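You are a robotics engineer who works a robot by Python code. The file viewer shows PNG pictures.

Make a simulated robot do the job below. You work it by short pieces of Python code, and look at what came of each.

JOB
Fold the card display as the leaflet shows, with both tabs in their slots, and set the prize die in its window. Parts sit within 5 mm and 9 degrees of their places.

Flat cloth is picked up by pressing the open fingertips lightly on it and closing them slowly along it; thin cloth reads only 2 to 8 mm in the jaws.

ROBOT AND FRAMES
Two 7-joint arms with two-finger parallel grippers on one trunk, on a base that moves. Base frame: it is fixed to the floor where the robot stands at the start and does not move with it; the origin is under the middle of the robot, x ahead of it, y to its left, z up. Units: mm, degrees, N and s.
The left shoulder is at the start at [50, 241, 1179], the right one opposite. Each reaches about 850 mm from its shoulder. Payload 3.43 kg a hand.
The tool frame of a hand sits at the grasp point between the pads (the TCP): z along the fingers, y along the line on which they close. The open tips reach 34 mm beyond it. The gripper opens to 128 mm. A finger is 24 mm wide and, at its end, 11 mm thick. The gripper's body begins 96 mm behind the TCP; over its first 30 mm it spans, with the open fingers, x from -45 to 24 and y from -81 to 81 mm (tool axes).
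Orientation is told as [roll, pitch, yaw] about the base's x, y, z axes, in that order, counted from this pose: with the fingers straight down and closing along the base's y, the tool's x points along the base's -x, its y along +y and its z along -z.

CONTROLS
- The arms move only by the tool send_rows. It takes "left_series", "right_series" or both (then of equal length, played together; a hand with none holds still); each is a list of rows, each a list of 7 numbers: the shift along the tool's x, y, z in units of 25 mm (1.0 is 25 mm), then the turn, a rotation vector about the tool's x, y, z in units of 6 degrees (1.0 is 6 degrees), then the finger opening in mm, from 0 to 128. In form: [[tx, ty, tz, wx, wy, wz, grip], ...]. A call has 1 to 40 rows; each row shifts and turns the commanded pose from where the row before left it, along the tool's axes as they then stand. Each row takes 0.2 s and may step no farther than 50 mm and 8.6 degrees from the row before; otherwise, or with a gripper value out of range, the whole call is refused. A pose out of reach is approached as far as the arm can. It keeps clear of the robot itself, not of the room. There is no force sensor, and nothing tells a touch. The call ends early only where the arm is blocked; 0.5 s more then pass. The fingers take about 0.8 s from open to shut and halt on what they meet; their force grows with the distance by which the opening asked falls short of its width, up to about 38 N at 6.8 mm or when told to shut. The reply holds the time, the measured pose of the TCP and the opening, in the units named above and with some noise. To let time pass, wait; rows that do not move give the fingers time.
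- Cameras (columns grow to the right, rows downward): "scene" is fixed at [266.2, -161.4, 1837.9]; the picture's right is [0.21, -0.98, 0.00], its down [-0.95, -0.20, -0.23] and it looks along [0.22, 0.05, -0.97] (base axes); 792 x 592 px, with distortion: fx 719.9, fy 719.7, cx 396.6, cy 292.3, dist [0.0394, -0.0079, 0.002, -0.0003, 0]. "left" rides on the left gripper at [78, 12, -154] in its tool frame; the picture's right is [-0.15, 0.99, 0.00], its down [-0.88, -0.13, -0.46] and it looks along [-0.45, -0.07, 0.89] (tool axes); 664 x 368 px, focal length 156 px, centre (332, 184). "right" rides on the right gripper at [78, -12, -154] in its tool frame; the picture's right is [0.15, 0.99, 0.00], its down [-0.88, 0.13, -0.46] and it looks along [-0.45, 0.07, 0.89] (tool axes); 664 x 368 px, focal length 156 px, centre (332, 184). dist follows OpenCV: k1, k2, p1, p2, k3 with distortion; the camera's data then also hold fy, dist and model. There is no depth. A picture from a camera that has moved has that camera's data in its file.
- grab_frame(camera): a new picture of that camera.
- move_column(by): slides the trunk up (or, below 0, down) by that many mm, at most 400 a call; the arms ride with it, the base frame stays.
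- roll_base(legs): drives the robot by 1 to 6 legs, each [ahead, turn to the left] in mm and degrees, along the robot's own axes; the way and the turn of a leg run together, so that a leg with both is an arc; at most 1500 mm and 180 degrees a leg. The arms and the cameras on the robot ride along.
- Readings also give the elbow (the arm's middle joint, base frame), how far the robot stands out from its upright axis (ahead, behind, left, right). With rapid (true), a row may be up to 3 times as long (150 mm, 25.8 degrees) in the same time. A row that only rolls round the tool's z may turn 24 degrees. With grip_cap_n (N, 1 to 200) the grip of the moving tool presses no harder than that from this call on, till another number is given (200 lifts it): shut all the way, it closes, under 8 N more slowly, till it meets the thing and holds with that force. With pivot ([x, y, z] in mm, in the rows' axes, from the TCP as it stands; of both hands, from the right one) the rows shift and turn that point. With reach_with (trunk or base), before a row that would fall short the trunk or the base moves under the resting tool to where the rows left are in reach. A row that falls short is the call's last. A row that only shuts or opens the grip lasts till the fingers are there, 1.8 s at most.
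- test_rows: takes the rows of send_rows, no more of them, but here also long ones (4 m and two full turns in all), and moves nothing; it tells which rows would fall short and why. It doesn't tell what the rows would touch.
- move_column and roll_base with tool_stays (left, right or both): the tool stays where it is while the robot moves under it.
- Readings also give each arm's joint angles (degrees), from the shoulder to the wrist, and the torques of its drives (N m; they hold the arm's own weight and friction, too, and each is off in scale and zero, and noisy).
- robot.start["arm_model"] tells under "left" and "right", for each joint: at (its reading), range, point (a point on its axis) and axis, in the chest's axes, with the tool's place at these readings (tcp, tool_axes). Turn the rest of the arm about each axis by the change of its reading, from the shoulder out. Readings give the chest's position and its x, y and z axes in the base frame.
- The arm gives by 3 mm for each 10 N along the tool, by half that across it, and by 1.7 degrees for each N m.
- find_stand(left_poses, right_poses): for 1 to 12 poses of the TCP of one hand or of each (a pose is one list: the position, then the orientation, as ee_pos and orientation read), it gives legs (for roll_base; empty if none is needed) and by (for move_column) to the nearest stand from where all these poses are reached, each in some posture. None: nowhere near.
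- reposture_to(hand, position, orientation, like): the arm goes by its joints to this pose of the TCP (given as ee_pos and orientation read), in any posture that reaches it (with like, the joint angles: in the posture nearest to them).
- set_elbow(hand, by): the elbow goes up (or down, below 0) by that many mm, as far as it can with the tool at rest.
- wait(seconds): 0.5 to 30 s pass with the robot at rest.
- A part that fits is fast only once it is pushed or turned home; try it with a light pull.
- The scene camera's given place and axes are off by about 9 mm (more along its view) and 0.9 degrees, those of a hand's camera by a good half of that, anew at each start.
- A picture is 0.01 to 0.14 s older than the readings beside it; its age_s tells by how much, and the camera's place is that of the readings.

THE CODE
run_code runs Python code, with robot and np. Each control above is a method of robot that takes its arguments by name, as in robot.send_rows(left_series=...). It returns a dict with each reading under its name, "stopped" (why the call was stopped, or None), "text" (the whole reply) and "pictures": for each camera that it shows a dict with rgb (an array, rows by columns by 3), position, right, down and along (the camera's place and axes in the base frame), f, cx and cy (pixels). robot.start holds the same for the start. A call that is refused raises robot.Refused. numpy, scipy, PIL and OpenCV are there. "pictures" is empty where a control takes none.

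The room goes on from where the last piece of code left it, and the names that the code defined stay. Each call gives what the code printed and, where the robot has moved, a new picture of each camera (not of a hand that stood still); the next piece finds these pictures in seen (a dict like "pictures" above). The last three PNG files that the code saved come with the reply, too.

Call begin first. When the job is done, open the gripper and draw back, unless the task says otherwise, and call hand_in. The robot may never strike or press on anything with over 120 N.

Request:
begin()

```text
The code runs in /workdir/runs/start0.
clock: 0.0
left_ee_pos: [343.3, 144.8, 1145.0]
left_orientation: [0.1, 0.0, 0.0]
left_grip_width: 127.6
left_joint angles: [121.1, 40.3, -86.0, 113.4, 121.9, -101.8, 77.4]
left_joint torques: [11.48, -1.95, 4.95, -2.54, -0.02, -0.13, 0.23]
left_elbow: [262.7, 422.9, 1308.8]
right_ee_pos: [288.5, -100.2, 1161.9]
right_orientation: [0.0, 0.0, 0.0]
right_grip_width: 127.9
right_joint angles: [123.5, 32.8, -80.0, 116.9, 128.5, -100.5, 90.4]
right_joint torques: [7.27, -0.15, 3.03, -3.17, 0.09, 0.08, 0.03]
right_elbow: [275.7, -392.8, 1330.2]
trunk travel left (down, up): [-350.0, 51.0]
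robot x, y, heading: [-1.4, 2.8, 0.0]
stands out: [388.0, 280.0, 486.0, 454.0]
chest position: [0.1, -0.3, 1178.9]
chest axes: [[1.0, 0.0, 0.0], [0.0, 1.0, 0.0], [0.0, 0.0, 1.0]]
at 0 s; pictures: scene, right, left
```

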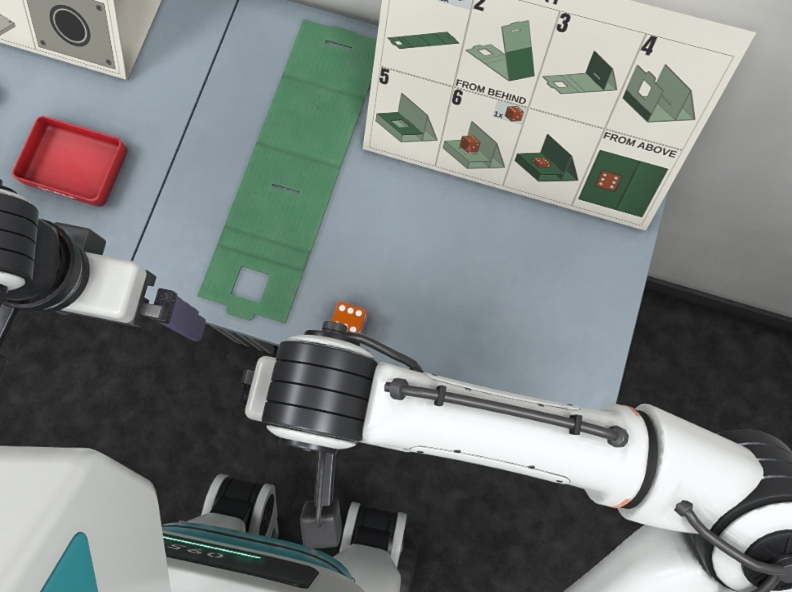

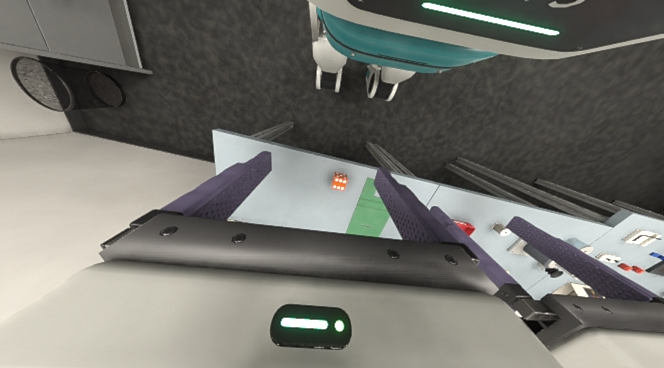

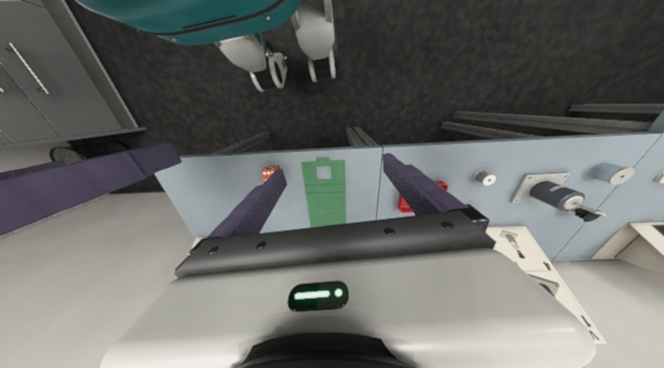

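```python
from PIL import Image
import cv2, json
print(robot.start.keys())
print({k:v for k,v in robot.start.items() if k not in ('pictures','text','arm_model')})
print(robot.start['arm_model'])
p=robot.start['pictures']['scene']
print({k:v for k,v in p.items() if k!='rgb'})
im=Image.fromarray(p['rgb'])
im.crop((350,0,770,240)).resize((1680,960),Image.LANCZOS).save('leaf.png')
im.crop((180,0,400,350)).resize((880,1400),Image.LANCZOS).save('card.png')
```

```text
dict_keys(['stopped', 'text', 'clock', 'left_ee_pos', 'left_orientation', 'left_grip_width', 'left_joint angles', 'left_joint torques', 'left_elbow', 'right_ee_pos', 'right_orientation', 'right_grip_width', 'right_joint angles', 'right_joint torques', 'right_elbow', 'trunk travel left (down, up)', 'robot x, y, heading', 'stands out', 'chest position', 'chest axes', 'pictures', 'arm_model'])
{'stopped': None, 'clock': 0.0, 'left_ee_pos': [343.3, 144.8, 1145.0], 'left_orientation': [0.1, 0.0, 0.0], 'left_grip_width': 127.6, 'left_joint angles': [121.1, 40.3, -86.0, 113.4, 121.9, -101.8, 77.4], 'left_joint torques': [11.48, -1.95, 4.95, -2.54, -0.02, -0.13, 0.23], 'left_elbow': [262.7, 422.9, 1308.8], 'right_ee_pos': [288.5, -100.2, 1161.9], 'right_orientation': [0.0, 0.0, 0.0], 'right_grip_width': 127.9, 'right_joint angles': [123.5, 32.8, -80.0, 116.9, 128.5, -100.5, 90.4], 'right_joint torques': [7.27, -0.15, 3.03, -3.17, 0.09, 0.08, 0.03], 'right_elbow': [275.7, -392.8, 1330.2], 'trunk travel left (down, up)': [-350.0, 51.0], 'robot x, y, heading': [-1.4, 2.8, 0.0], 'stands out': [388.0, 280.0, 486.0, 454.0], 'chest position': [0.1, -0.3, 1178.9], 'chest axes': [[1.0, 0.0, 0.0], [0.0, 1.0, 0.0], [0.0, 0.0, 1.0]]}
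{'left': {'at': [121.11, 40.31, -86.0, 113.44, 121.94, -101.76, 77.37], 'range': [[-66.0, 170.0], [-23.0, 147.0], [-147.0, 147.0], [2.0, 144.0], [-164.0, 164.0], [-115.0, 115.0], [-172.0, 172.0]], 'point': [[50.0, 176.7, 0.0], [50.0, 241.1, 0.0], [110.7, 301.3, 36.6], [262.7, 426.5, 130.0], [299.4, 340.6, 159.9], [343.1, 145.7, 201.6], [343.1, 145.7, 146.6]], 'axis': [[0.0, -1.0, 0.0], [-0.5167, 0.0, 0.8562], [-0.6529, -0.6469, -0.394], [0.5541, -0.0532, -0.8308], [-0.2141, 0.9553, -0.204], [-0.9758, -0.2187, 0.0001], [0.0, 0.0002, 1.0]], 'slides': [False, False, False, False, False, False, False], 'tcp': [343.0, 145.7, -34.4], 'tool_axes': [[-1.0, -0.0001, 0.0], [-0.0001, 1.0, -0.0002], [0.0, -0.0002, -1.0]]}, 'right': {'at': [123.47, 32.83, -79.99, 116.95, 128.51, -100.47, 90.36], 'range': [[-66.0, 170.0], [-23.0, 147.0], [-147.0, 147.0], [2.0, 144.0], [-164.0, 164.0], [-115.0, 115.0], [-172.0, 172.0]], 'point': [[50.0, -176.8, 0.0], [50.0, -241.2, 0.0], [115.2, -291.6, 43.1], [274.3, -392.7, 152.4], [289.4, -300.4, 182.1], [288.1, -99.8, 219.2], [288.1, -99.8, 164.2]], 'axis': [[0.0, -1.0, 0.0], [0.5515, 0.0, -0.8342], [0.7009, -0.5422, 0.4634], [-0.6217, -0.146, 0.7695], [-0.006, 0.9833, 0.1817], [1.0, 0.0061, 0.0], [0.0, 0.0001, -1.0]], 'slides': [False, False, False, False, False, False, False], 'tcp': [288.1, -99.8, -16.8], 'tool_axes': [[-1.0, 0.0001, 0.0], [0.0001, 1.0, 0.0001], [0.0, 0.0001, -1.0]]}}
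{'position': array([ 266.2, -161.4, 1837.9]), 'right': array([ 0.208 , -0.9781,  0.    ]), 'down': array([-0.9528, -0.2026, -0.2262]), 'along': array([ 0.2213,  0.0471, -0.9741]), 'f': 719.9, 'cx': 396.6, 'cy': 292.3, 'fy': 719.7, 'dist': array([ 0.0394, -0.0079,  0.002 , -0.0003,  0.    ]), 'model': 'radial', 'age_s': 0.039}
at 0 s; pictures: leaf.png, card.png
```

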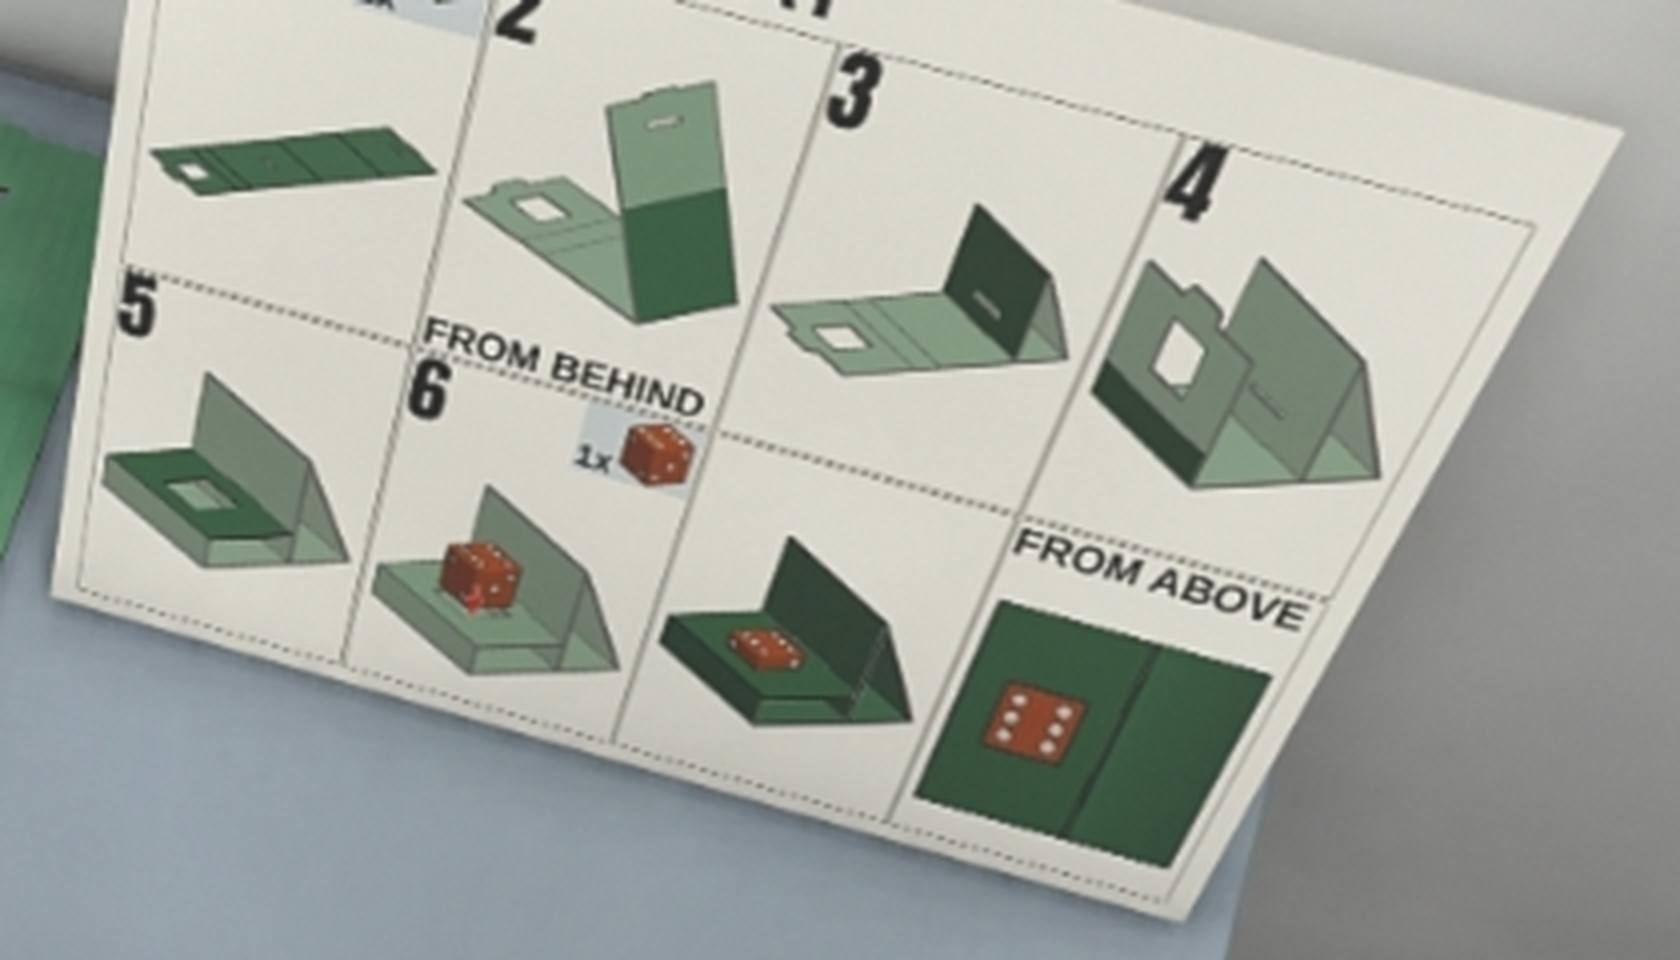

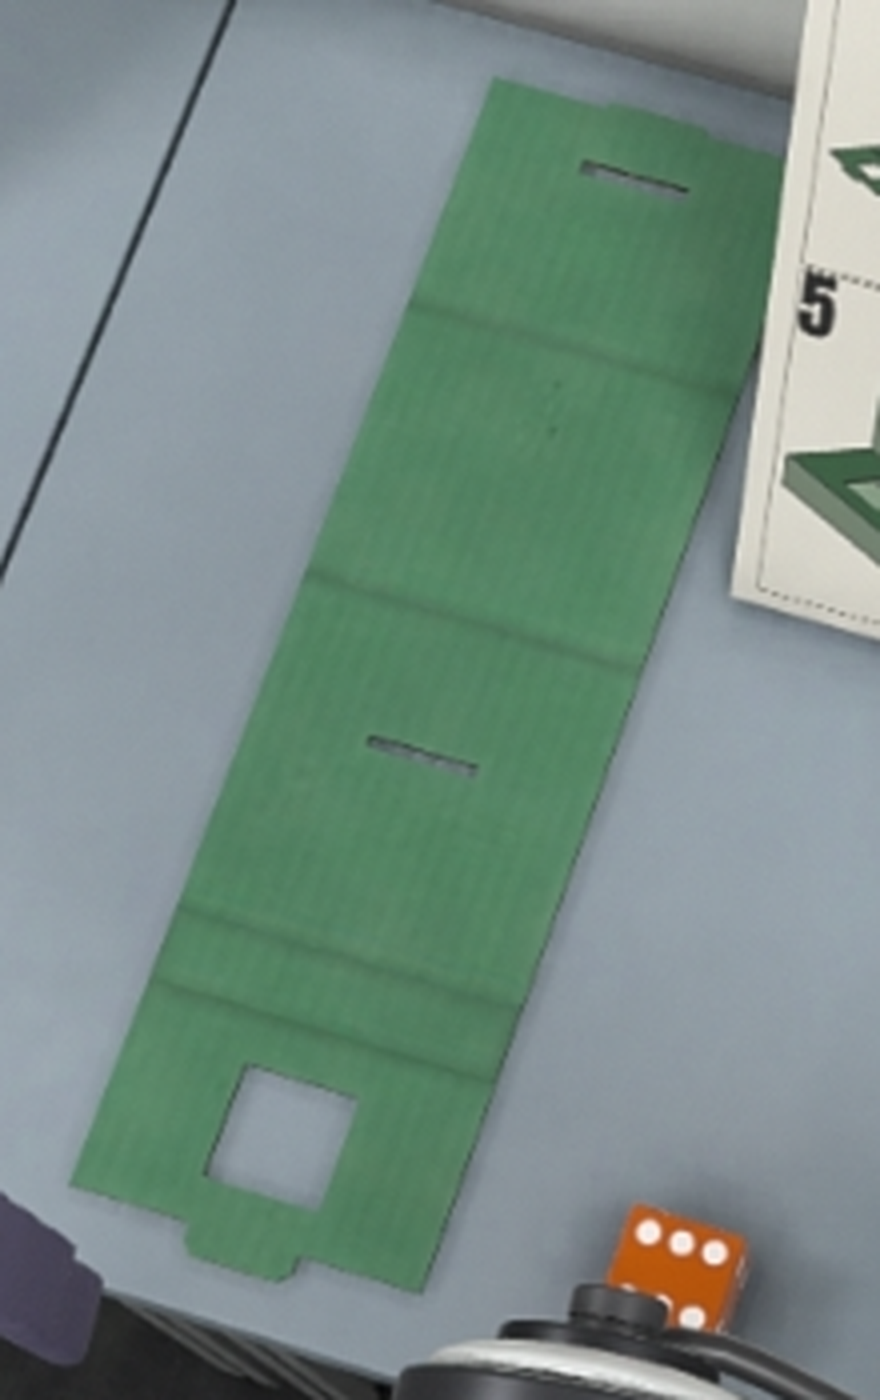

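```python
from scipy.spatial.transform import Rotation as Rot
np.set_printoptions(precision=1,suppress=True,linewidth=150)
def camK(p):
    return np.array([[p['f'],0,p['cx']],[0,p.get('fy',p['f']),p['cy']],[0,0,1.]]), np.array(p.get('dist',np.zeros(5)),float)
def camR(p): return np.array([p['right'],p['down'],p['along']],float)
def ray(p,uv):
    K,D=camK(p)
    n=cv2.undistortPoints(np.array([[uv]],float),K,D)[0,0]
    d=camR(p).T@np.array([n[0],n[1],1.]); return np.array(p['position'],float),d/np.linalg.norm(d)
def proj(p,X):
    K,D=camK(p); X=np.atleast_2d(np.array(X,float))
    c=(X-p['position'])@camR(p).T
    uv,_=cv2.projectPoints(c,np.zeros(3),np.zeros(3),K,D); return uv[:,0]
def onz(p,uv,z):
    o,d=ray(p,uv); return o+d*(z-o[2])/d[2]
def tri(obs):
    A=np.zeros((3,3));b=np.zeros(3)
    for p,uv in obs:
        o,d=ray(p,uv);M=np.eye(3)-np.outer(d,d);A+=M;b+=M@o
    X=np.linalg.solve(A,b)
    return X,[np.linalg.norm(proj(p,X)[0]-uv) for p,uv in obs]
def crop(p,box,s,name):
    rgb=p['rgb'] if isinstance(p,dict) else p
    im=Image.fromarray(rgb).crop(box); im.resize((int(im.width*s),int(im.height*s)),Image.BICUBIC).save(name)
S0=robot.start['pictures']
for k in ('left','right'): print({a:b for a,b in S0[k].items() if a!='rgb'})
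crop(S0['left'],(240,130,400,240),7,'a.png')
crop(S0['right'],(290,140,450,250),7,'b.png')
```

```text
{'position': array([ 265.3,  157.9, 1297.6]), 'right': array([ 0.1,  1. , -0. ]), 'down': array([ 0.9, -0.1,  0.5]), 'along': array([ 0.4, -0.1, -0.9]), 'f': 156.5, 'cx': 332.0, 'cy': 184.0, 'age_s': 0.041}
{'position': array([ 211. , -111.2, 1316.1]), 'right': array([-0.1,  1. , -0. ]), 'down': array([0.9, 0.1, 0.5]), 'along': array([ 0.5,  0.1, -0.9]), 'f': 156.5, 'cx': 332.0, 'cy': 184.0, 'age_s': 0.048}
at 0 s; pictures: a.png, b.png
```

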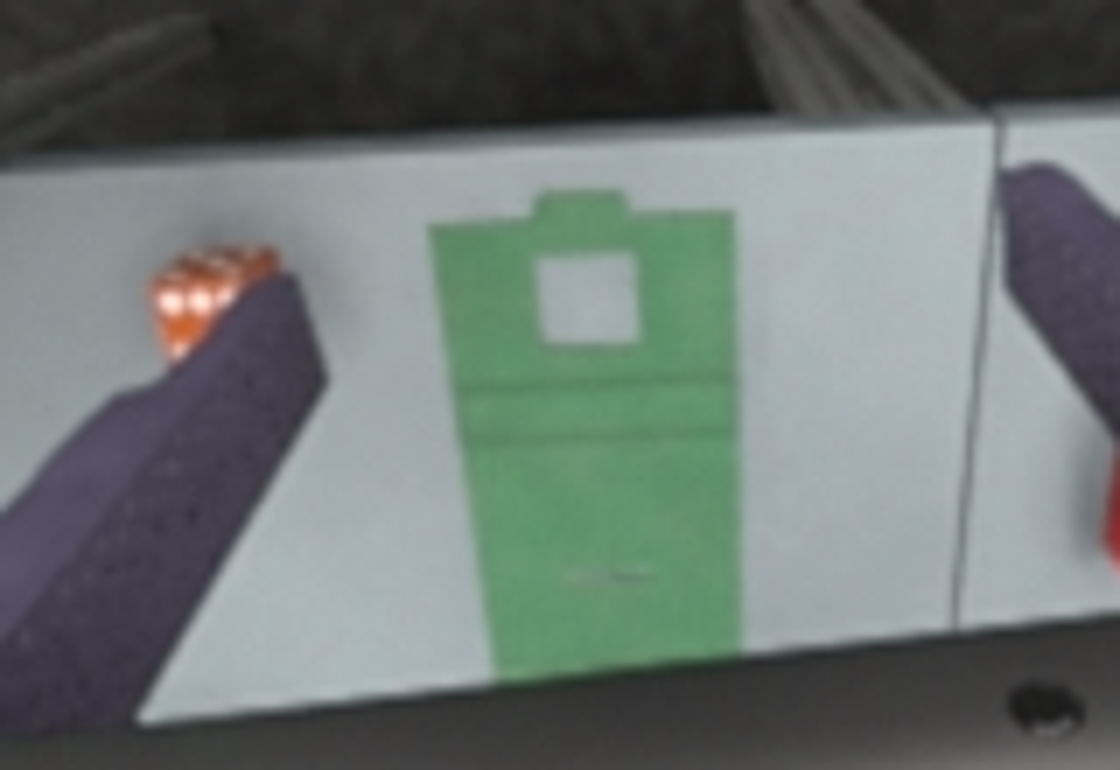

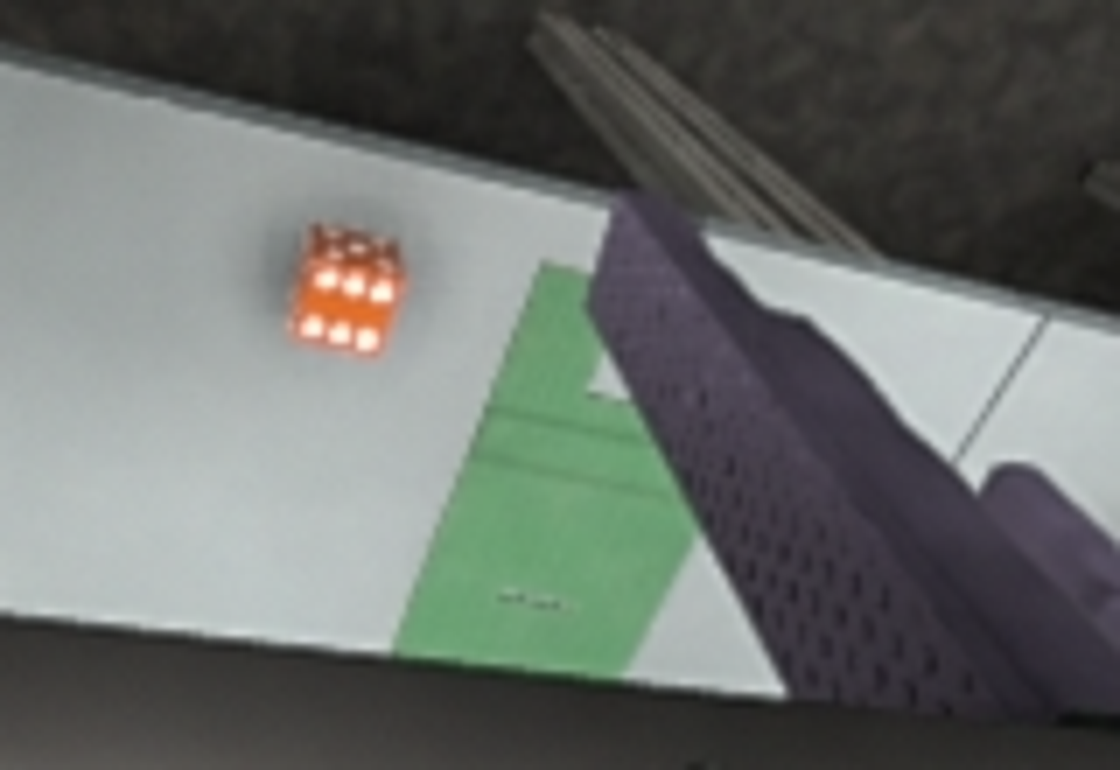

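```python
def c2(u,v,x0,y0,s): return np.array([x0+u/s-0.5,y0+v/s-0.5])
sc=lambda u,v:c2(u,v,180,0,4); lf=lambda u,v:c2(u,v,240,130,7); rt=lambda u,v:c2(u,v,290,140,7)
print(tri([(S0['scene'],sc(71,1184)),(S0['left'],lf(735,211))]))
print(tri([(S0['scene'],sc(423,1294)),(S0['left'],lf(430,226)),(S0['right'],rt(543,262))]))
print(tri([(S0['scene'],sc(423,757)),(S0['left'],lf(610,576)),(S0['right'],rt(538,602))]))
print(tri([(S0['scene'],sc(357,1100)),(S0['left'],lf(543,344)),(S0['right'],rt(587,394))]))
for z in (840,860):
  print(z)
  for n,uv in dict(nl=(71,1184),nr=(423,1294),c1l=(155,978),c1r=(494,1082),c2l=(181,908),c2r=(522,1010),c3l=(307,574),c3r=(641,669),c4l=(412,305),c4r=(738,395),fl=(495,78),s1l=(368,740),s1r=(477,772),s2l=(583,166),s2r=(689,193),w1=(246,1064),w2=(357,1100),w3=(319,1211),w4=(204,1173),tabl=(186,1250),tabr=(285,1282)).items():
    print(n,onz(S0['scene'],sc(*uv),z))
```

```text
(array([435.4, 175.2, 797.3]), [np.float64(1.0085909832873918), np.float64(0.4724647504299166)])
(array([415.2,  36.9, 826.3]), [np.float64(3.611223756543057), np.float64(1.2986367613147658), np.float64(1.1521419563946278)])
(array([613.5,  84.7, 835.9]), [np.float64(2.8098933187897326), np.float64(1.340192572491467), np.float64(1.436227466684604)])
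(array([479.5,  76.3, 832. ]), [np.float64(3.0756822326659092), np.float64(1.6459194827215067), np.float64(1.2714325030182605)])
840
nl [429.8 162.2 840. ]
nr [417.   30.9 840. ]
c1l [509.5 153.3 840. ]
c1r [497.1  24.8 840. ]
c2l [537.1 151.1 840. ]
c2r [525.3  21.3 840. ]
c3l [673.2 139.1 840. ]
c3r [662.4   9.  840. ]
c4l [788.6 127.5 840. ]
c4r [778.1  -2.  840. ]
fl [889.4 119.3 840. ]
s1l [614.1 100.9 840. ]
s1r [610.3  58.8 840. ]
s2l [859.7  77.3 840. ]
s2r [857.   34.8 840. ]
w1 [485.2 113.1 840. ]
w2 [480.5  71.  840. ]
w3 [438.4  74.1 840. ]
w4 [443.3 117.4 840. ]
tabl [415.1 116.3 840. ]
tabr [411.1  79.4 840. ]
860
nl [426.5 155.7 860. ]
nr [413.9  27.  860. ]
c1l [504.6 147.  860. ]
c1r [492.5  21.1 860. ]
c2l [531.6 144.8 860. ]
c2r [520.1  17.7 860. ]
c3l [665.  133.1 860. ]
c3r [654.4   5.6 860. ]
c4l [778.1 121.7 860. ]
c4r [767.9  -5.2 860. ]
fl [876.9 113.7 860. ]
s1l [607.1  95.6 860. ]
s1r [603.4  54.3 860. ]
s2l [847.8  72.5 860. ]
s2r [845.2  30.9 860. ]
w1 [480.8 107.6 860. ]
w2 [476.2  66.4 860. ]
w3 [434.9  69.4 860. ]
w4 [439.8 111.8 860. ]
tabl [412.1 110.7 860. ]
tabr [408.2  74.5 860. ]
at 0 s; pictures: none, as the robot has not moved
```

```python
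R0=np.diag([-1.,1,-1])
def o2R(o): return Rot.from_euler('xyz',o,degrees=True).as_matrix()@R0
def R2o(R): return Rot.from_matrix(R@R0.T).as_euler('xyz',degrees=True)
def Rzy(z,y):
    z=np.array(z,float);z/=np.linalg.norm(z);y=np.array(y,float);y-=z*(y@z);y/=np.linalg.norm(y)
    return np.column_stack([np.cross(y,z),y,z])
def rv(axis,deg): 
    a=np.array(axis,float);return Rot.from_rotvec(a/np.linalg.norm(a)*np.radians(deg)).as_matrix()
last=robot.start
CMD={h:[np.array(last[h+'_ee_pos']),o2R(last[h+'_orientation']),128.] for h in ('left','right')}
def meas(h,r=None):
    r=r or last
    return np.array(r[h+'_ee_pos']),o2R(r[h+'_orientation'])
def mkrows(h,wps,step=25,ang=6,start=None):
    p,R,g=start or CMD[h]; rows=[]
    for w in wps:
        p1=p if w[0] is None else np.array(w[0],float); R1=R if w[1] is None else w[1]; g1=g if len(w)<3 or w[2] is None else w[2]
        dr=Rot.from_matrix(R.T@R1).as_rotvec()
        n=max(1,int(np.ceil(np.linalg.norm(p1-p)/step-1e-6)),int(np.ceil(np.degrees(np.linalg.norm(dr))/ang-1e-6)))
        pa,Ra=p,R
        for i in range(1,n+1):
            pb=p+(p1-p)*i/n; Rb=R@Rot.from_rotvec(dr*i/n).as_matrix()
            rows.append([*(Ra.T@(pb-pa)/25),*(np.degrees(Rot.from_matrix(Ra.T@Rb).as_rotvec())/6),float(g1)])
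            pa,Ra=pb,Rb
        p,R,g=p1,R1,g1
    return [[float(x) for x in r] for r in rows],[p,R,g]
def status(h):
    p,R=meas(h);c=CMD[h]
    print(h,'pos',p,'ori',np.array(last[h+'_orientation']),'g',last[h+'_grip_width'],'| err',p-c[0],np.degrees(Rot.from_matrix(R@c[1].T).as_rotvec()),'| q',np.array(last[h+'_joint angles']).round(0))
def go(h,wps,step=25,ang=6,quiet=False,**kw):
    global last
    rows,end=mkrows(h,wps,step,ang)
    for i in range(0,len(rows),40):
        last=robot.send_rows(**{h+'_series':rows[i:i+40]},**kw)
        if last['stopped']:
            print('STOPPED',last['stopped']);print(last['text'][:600]);p,R=meas(h);CMD[h]=[p,R,end[2]];status(h);return False
    CMD[h]=end
    if not quiet: status(h)
    return True
def test(h,wps,step=25,ang=6):
    rows,end=mkrows(h,wps,step,ang)
    r=robot.test_rows(**{h+'_series':rows}); print(len(rows),r['text'][:700]); return r
for n,uv in dict(leafL=(363,148),leafR=(645,228),tray1=(128,146),tray2=(101,208),tray3=(13,175),tray4=(43,115),spk=(127,79),seamN=(134,257),seamF=(238,0),edge1=(205,324),edge2=(280,345),edgeR=(617,400),edgeR2=(662,205),far1=(290,1),far2=(377,25),die=(350,318)).items():
    print(n,onz(S0['scene'],uv,830))
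```

```text
leafL [703.1 -16.7 830. ]
leafR [ 665.4 -447.6  830. ]
tray1 [632.1 328.  830. ]
tray2 [529.6 338.1 830. ]
tray3 [552.  478.7 830. ]
tray4 [653.5 466.1 830. ]
spk [737.9 360.9 830. ]
seamN [467.8 269.8 830. ]
seamF [906.4 230.2 830. ]
edge1 [393.6 143.5 830. ]
edge2 [386.3  32.4 830. ]
edgeR [ 409.2 -442.5  830. ]
edgeR2 [ 705.8 -467.2  830. ]
far1 [922.1 149.9 830. ]
far2 [909.7   6.8 830. ]
die [444.6 -55.5 830. ]
at 0 s; pictures: none, as the robot has not moved
```

```python
o,d=ray(S0['scene'],(755,33))
for z in (900,950,1000,1050,1100): print(o+d*(z-o[2])/d[2])
R=Rzy([1,0,-0.6],[0,1,0])
test('right',[([450,-200,1130],R)])
```

```text
[ 962.9 -541.4  900. ]
[ 925.8 -521.2  950. ]
[ 888.6 -500.9 1000. ]
[ 851.5 -480.7 1050. ]
[ 814.4 -460.4 1100. ]
10 right hand would fall short: row 9, 10 (row 9: joint 4 at its end (1 is at the shoulder); short by 4.0 mm and 2.0 degrees; the last pose is in reach with the trunk moved by -50.0 mm; with reach_with the robot looks for a place from which the rows are in reach)
at 0 s; pictures: scene
```

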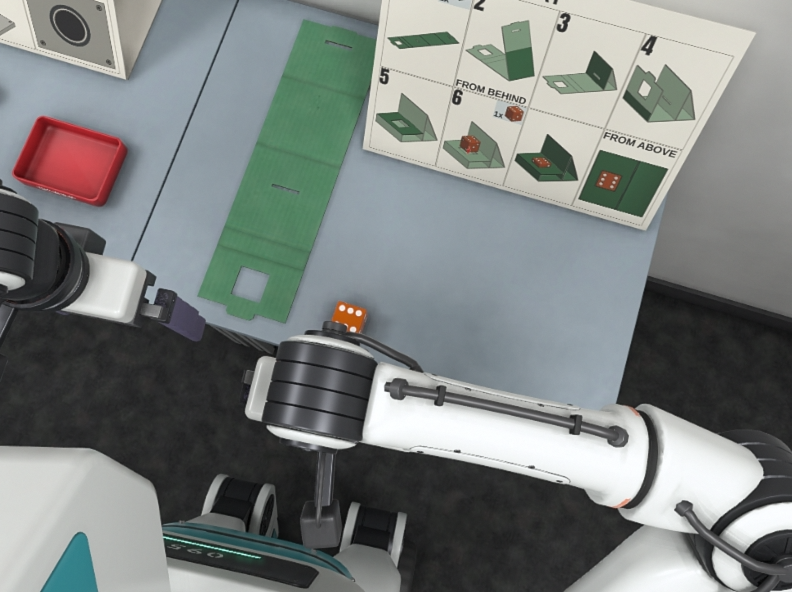

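```python
R=Rzy([1,0,-0.6],[0,1,0])
r=test('right',[([400,-150,1160],R0),([640,-180,1080],R)])
go('right',[([400,-150,1160],R0),([640,-180,1080],R)])
print(last['pictures'].keys())
P=robot.grab_frame(camera='right'); print(P.keys())
p=P['pictures']['right']
crop(np.ascontiguousarray(p['rgb'][::-1,::-1]),(150,100,520,330),4,'a.png')
```

```text
16 every row is in reach
right pos [ 639.  -179.5 1080.3] ori [  0.3 -59.4  -0.3] g 127.9 | err [-1.   0.5  0.3] [ 0.2 -0.4 -0. ] | q [ 102.   43. -101.  108.   39.  -65.   80.]
dict_keys([])
dict_keys(['stopped', 'text', 'taken', 'pictures'])
at 4 s; pictures: scene, right, a.png
```

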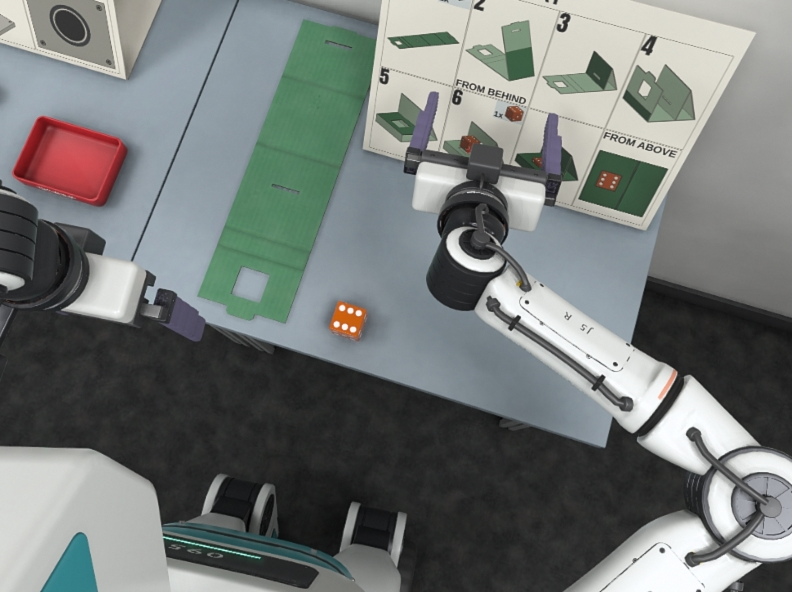

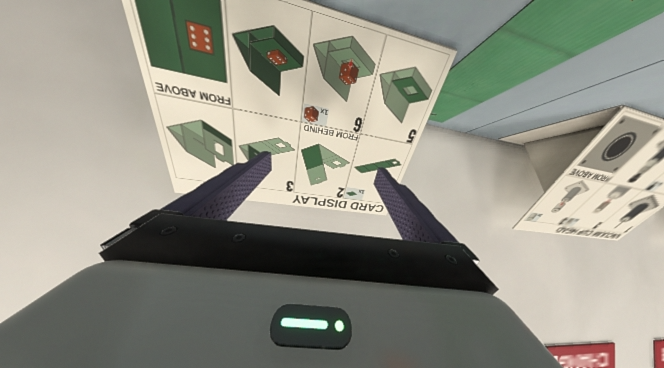

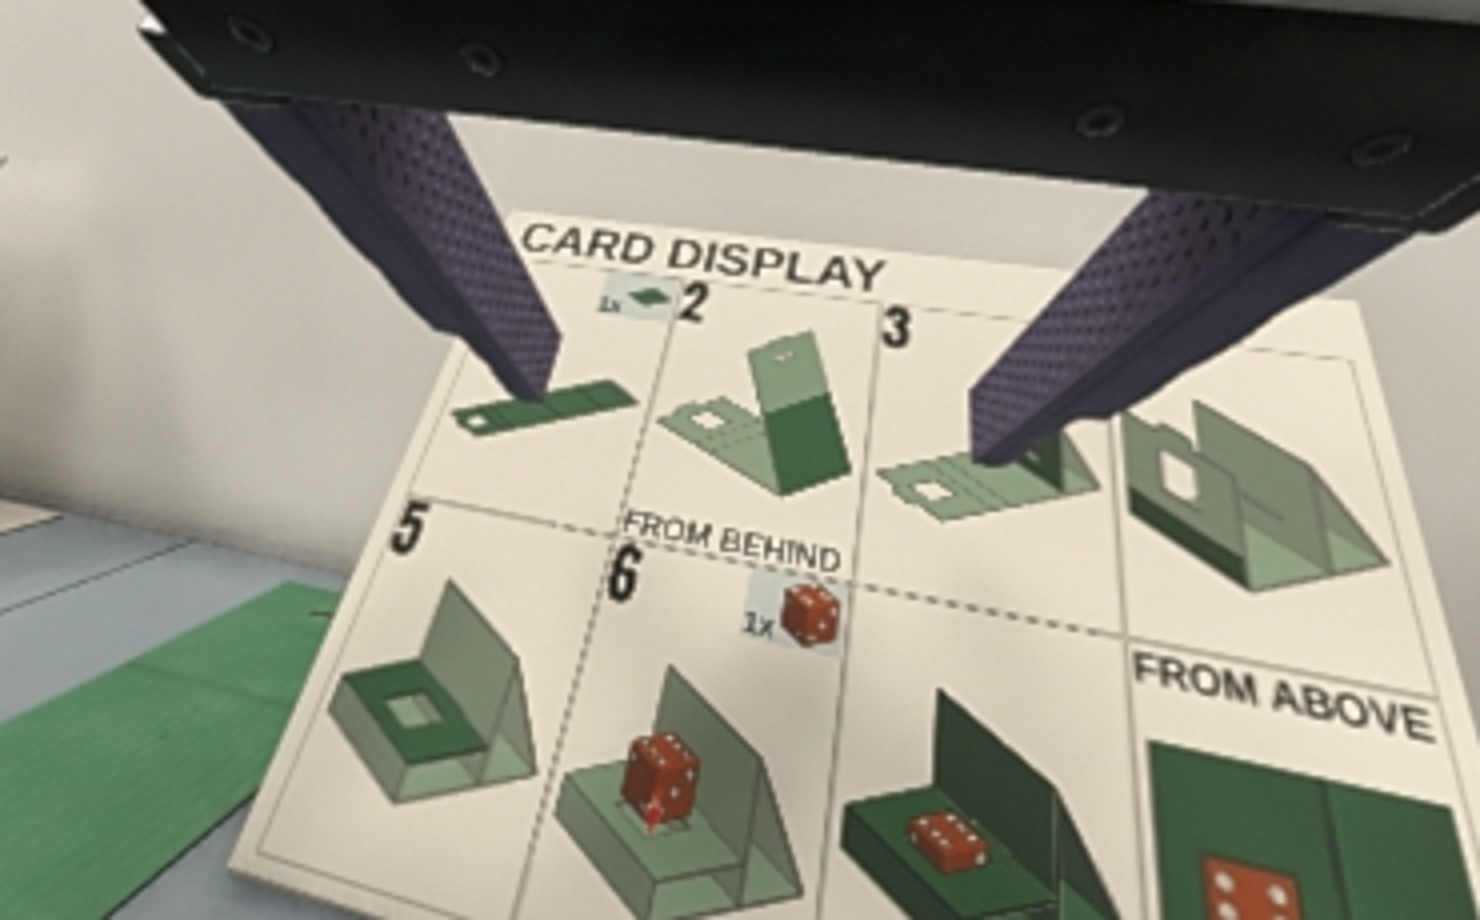

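```python
def grab(cam,n=1):
    ps=[robot.grab_frame(camera=cam)['pictures'][cam] for i in range(n)]
    p=dict(ps[0]);p['rgb']=np.mean([q['rgb'].astype(float) for q in ps],0).round().astype(np.uint8)
    for k in ('position','right','down','along'): p[k]=np.mean([q[k] for q in ps],0)
    return p
go('right',[([665,-215,1000],R)])
p=grab('right',4)
crop(np.ascontiguousarray(p['rgb'][::-1,::-1]),(230,130,480,290),6,'a.png')
crop(S0['scene'],(435,95,595,195),10,'b.png')
```

```text
right pos [ 663.7 -216.6  999.8] ori [  0.3 -59.3  -0.4] g 127.9 | err [-1.3 -1.6 -0.2] [ 0.2 -0.3 -0.1] | q [  92.   45. -104.  102.   28.  -55.   84.]
at 5 s; pictures: scene, right, a.png, b.png
```

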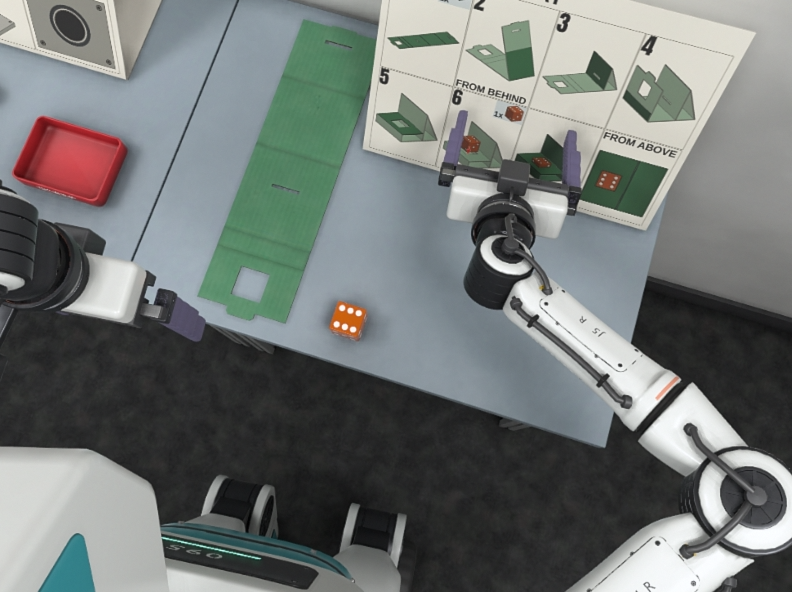

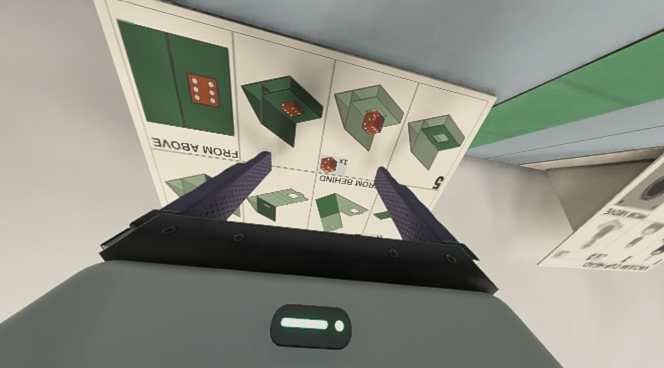

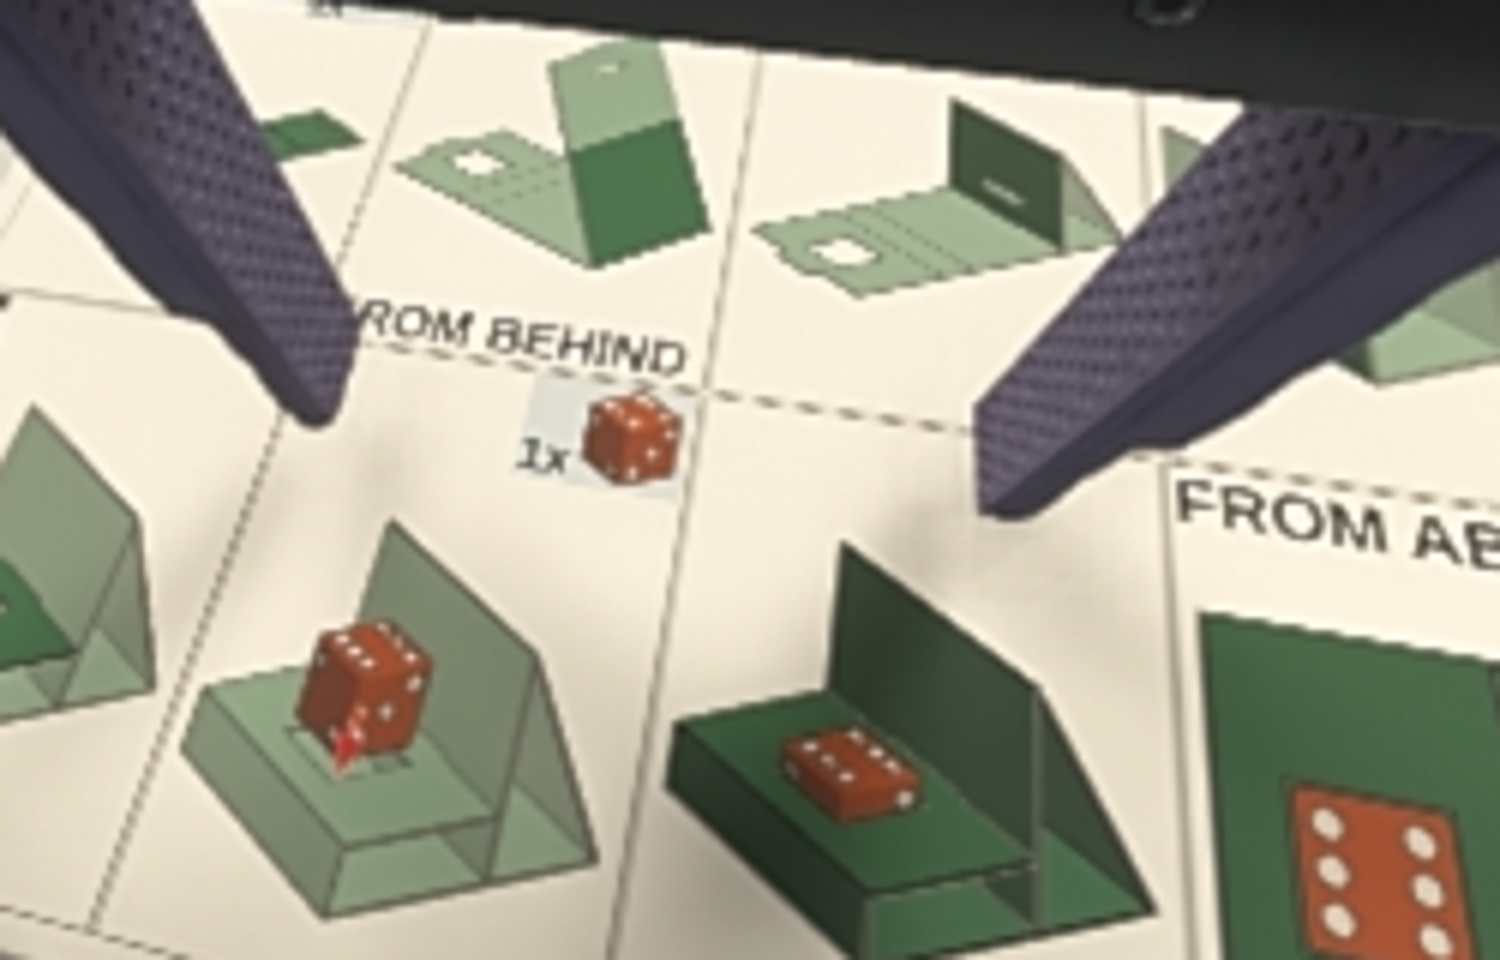

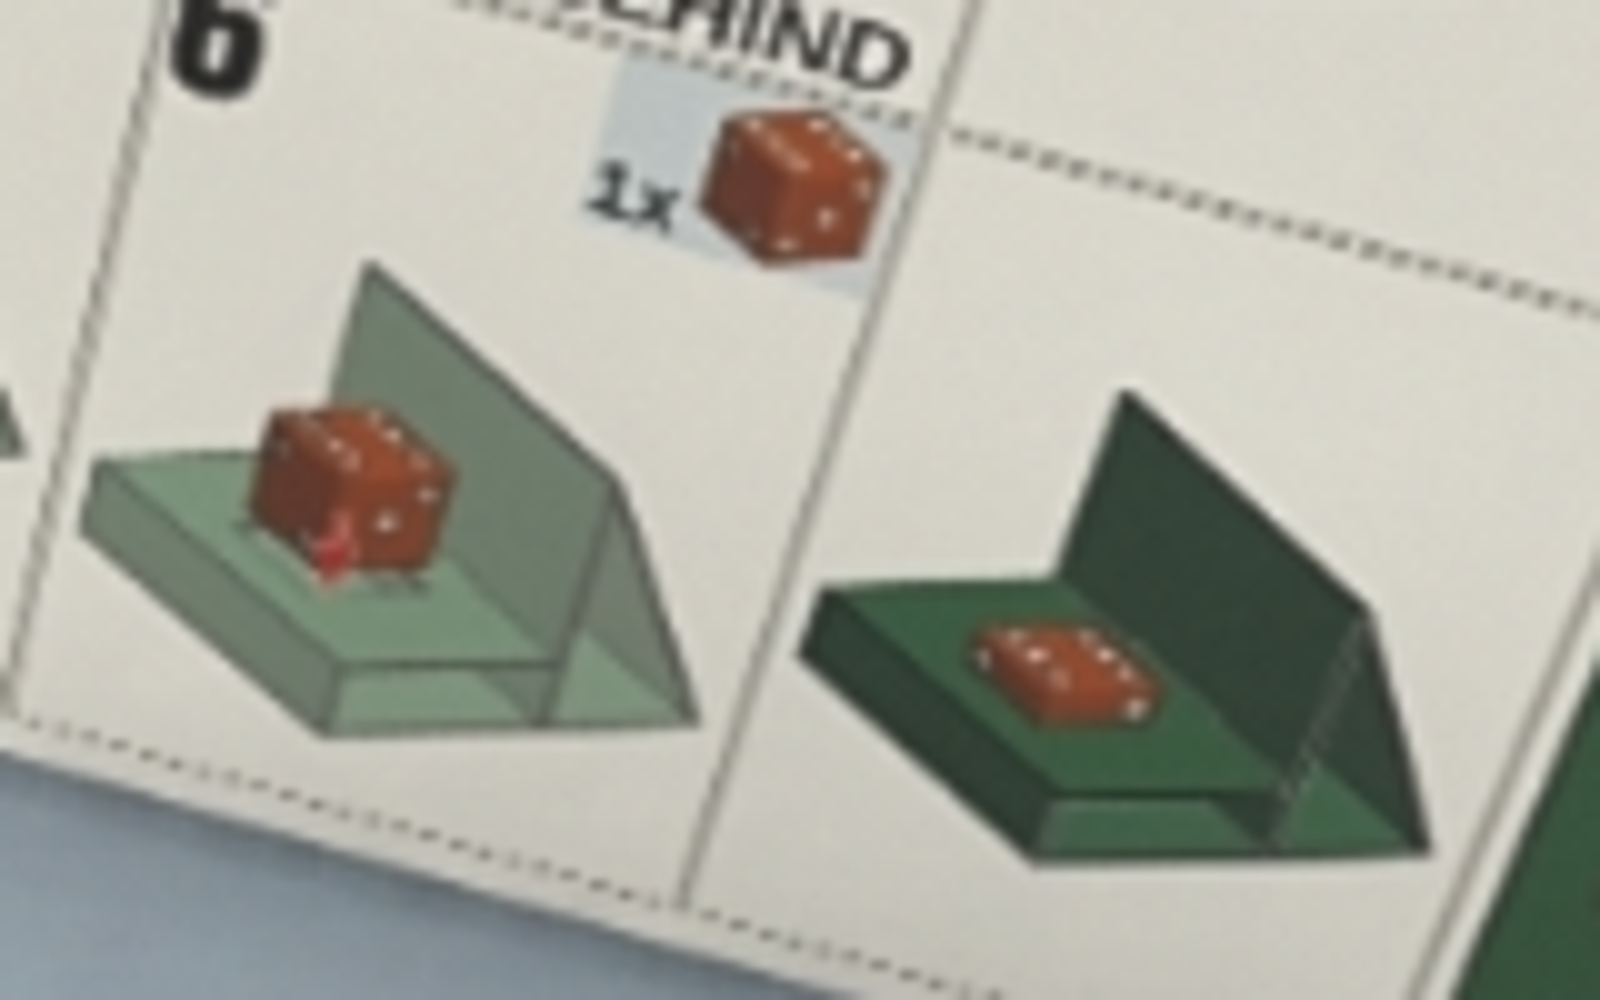

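```python
VIEWS=[]
def Rd(yaw=0,pitch=0,roll=0): return o2R([roll,pitch,yaw])
def view(h,n=3):
    global last
    p=grab(h,n); p['h']=h
    return p
def avgpose(h,n=3):
    global last
    ps=[];Rs=[]
    for i in range(n):
        last=robot.wait(seconds=0.5);p,R=meas(h);ps.append(p);Rs.append(R)
    return np.mean(ps,0),Rot.from_matrix(Rs).mean().as_matrix(),np.std(ps,0)
go('right',[([560,-180,1020],Rd(0,-30)),([520,-60,960],Rd(0,-20))])
print(avgpose('right',6))
VIEWS.append(view('right'))
go('right',[([580,50,930],Rd(10,-10))]); VIEWS.append(view('right'))
go('right',[([500,60,900],Rd(60,-20))]); VIEWS.append(view('right'))
Image.fromarray(np.vstack([v['rgb'] for v in VIEWS])).save('a.png')
```

```text
right pos [518.  -59.4 960.5] ori [  0.  -20.1  -0.3] g 127.9 | err [-2.   0.6  0.5] [-0.  -0.1 -0.3] | q [  99.   22. -100.   99.   77.  -78.   79.]
(array([518.1, -59.7, 960.6]), array([[-0.9,  0. ,  0.3],
       [ 0. ,  1. ,  0. ],
       [-0.3,  0. , -0.9]]), array([0., 0., 0.]))
right pos [579.3  49.5 929.8] ori [-0.3 -9.6 10.1] g 127.9 | err [-0.7 -0.5 -0.2] [-0.4  0.3  0. ] | q [ 91.  -5. -96.  51.  88. -79.  47.]
right pos [498.5  60.3 901. ] ori [ -0.1 -20.1  60. ] g 127.9 | err [-1.5  0.3  1. ] [ 0.  -0.1 -0. ] | q [ 89.  13. -98.  86.  84. -62.  16.]
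at 15 s; pictures: scene, right, a.png
```

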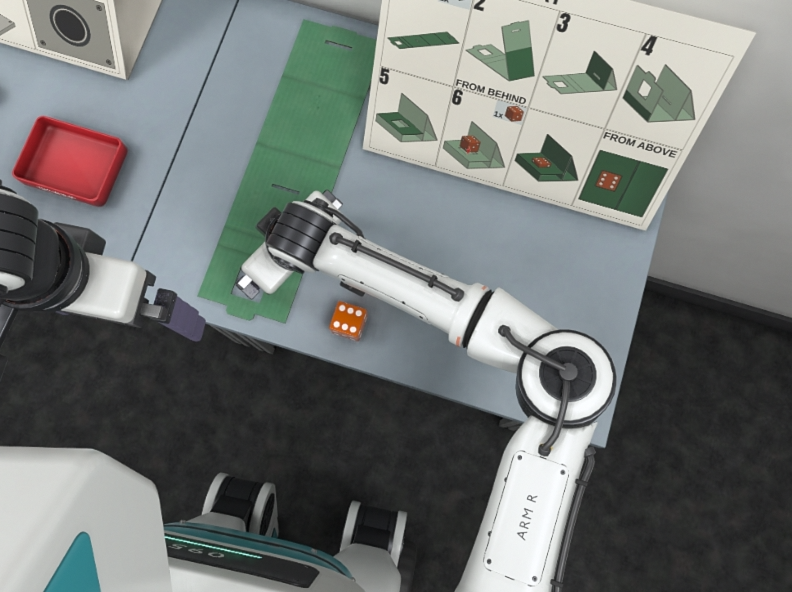

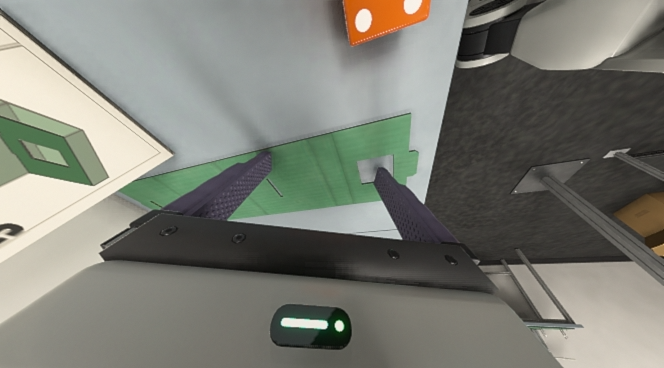

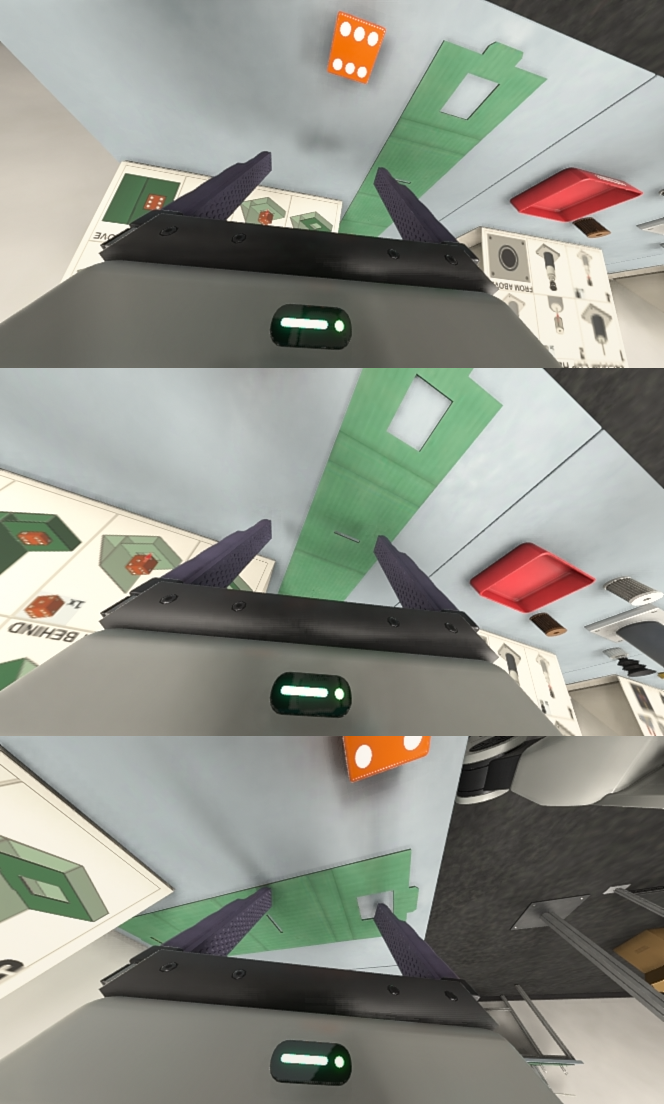

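```python
go('right',[([470,60,960],Rd(40,0))]); VIEWS.append(view('right'))
go('right',[([440,20,930],Rd(-30,0))]); VIEWS.append(view('right'))
go('right',[([400,-40,900],Rd(0,-5))]); VIEWS.append(view('right'))
go('right',[([400,-100,1000],Rd(0,0)),([330,-350,1020],Rd(0,0))])
Image.fromarray(np.vstack([v['rgb'] for v in VIEWS[3:]])).save('a.png')
go('left',[([480,140,1000],Rd(0,0)),([540,100,940],Rd(0,0))]); VIEWS.append(view('left'))
go('left',[([700,130,940],Rd(0,-10))]); VIEWS.append(view('left'))
go('left',[([780,120,930],Rd(-40,-15))]); VIEWS.append(view('left'))
go('left',[([620,130,940],Rd(-70,-10))]); VIEWS.append(view('left'))
go('left',[([460,110,920],Rd(-30,0))]); VIEWS.append(view('left'))
Image.fromarray(np.vstack([v['rgb'] for v in VIEWS[6:]])).save('b.png')
```

```text
right pos [467.5  60.3 960.5] ori [ 0.1 -0.2 39.9] g 127.9 | err [-2.5  0.3  0.5] [ 0.2 -0.1 -0.1] | q [ 96.  -0. -95.  73.  98. -87.  33.]
right pos [439.2  19.3 932.7] ori [ -0.7  -0.1 -30. ] g 127.8 | err [-0.8 -0.7  2.7] [-0.7  0.3 -0. ] | q [  97.    8. -101.   86.   98.  -81.  108.]
right pos [398.6 -32.1 927.2] ori [-5.4 -5.2  0.2] g 127.0 | err [-1.4  7.9 27.2] [-5.4 -0.2 -0.3] | q [ 100.   15. -104.  105.   91.  -82.   89.]
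right pos [ 329.4 -349.3 1018.7] ori [ 0.2 -0.1  0.1] g 128.0 | err [-0.6  0.7 -1.3] [ 0.2 -0.1  0.1] | q [ 110.   83.  -95.  127.  101. -100.   45.]
left pos [539.7 100.6 939.2] ori [0.  0.2 0. ] g 127.6 | err [-0.3  0.6 -0.8] [0.  0.2 0. ] | q [ 95.  20. -99.  74.  96. -85.  53.]
left pos [690.8 129.  939.7] ori [-0.2 -9.3 -0.2] g 127.6 | err [-9.2 -1.  -0.3] [-0.2  0.7 -0.2] | q [ 89.  -7. -94.   7.  92. -80.  14.]
left pos [690.7 128.5 939.6] ori [-0.1 -9.4 -0.7] g 127.6 | err [-89.3   8.5   9.6] [ 1.9  5.4 39.2] | q [ 89.  -9. -94.   4.  92. -80.  12.]
left pos [560.7  34.6 961.5] ori [ -2.7  -5.2 -30.4] g 127.6 | err [-59.3 -95.4  21.5] [ 2.   5.2 39.2] | q [ 93.  12. -92.  67.  93. -84.  24.]
left pos [449.3 -80.7 953.8] ori [1.1 5.6 9.4] g 127.6 | err [ -10.7 -190.7   33.8] [ 2.1  5.4 39.3] | q [ 92.  -5. -93.  67.  99. -90.  81.]
at 33 s; pictures: scene, right, left, a.png, b.png
```

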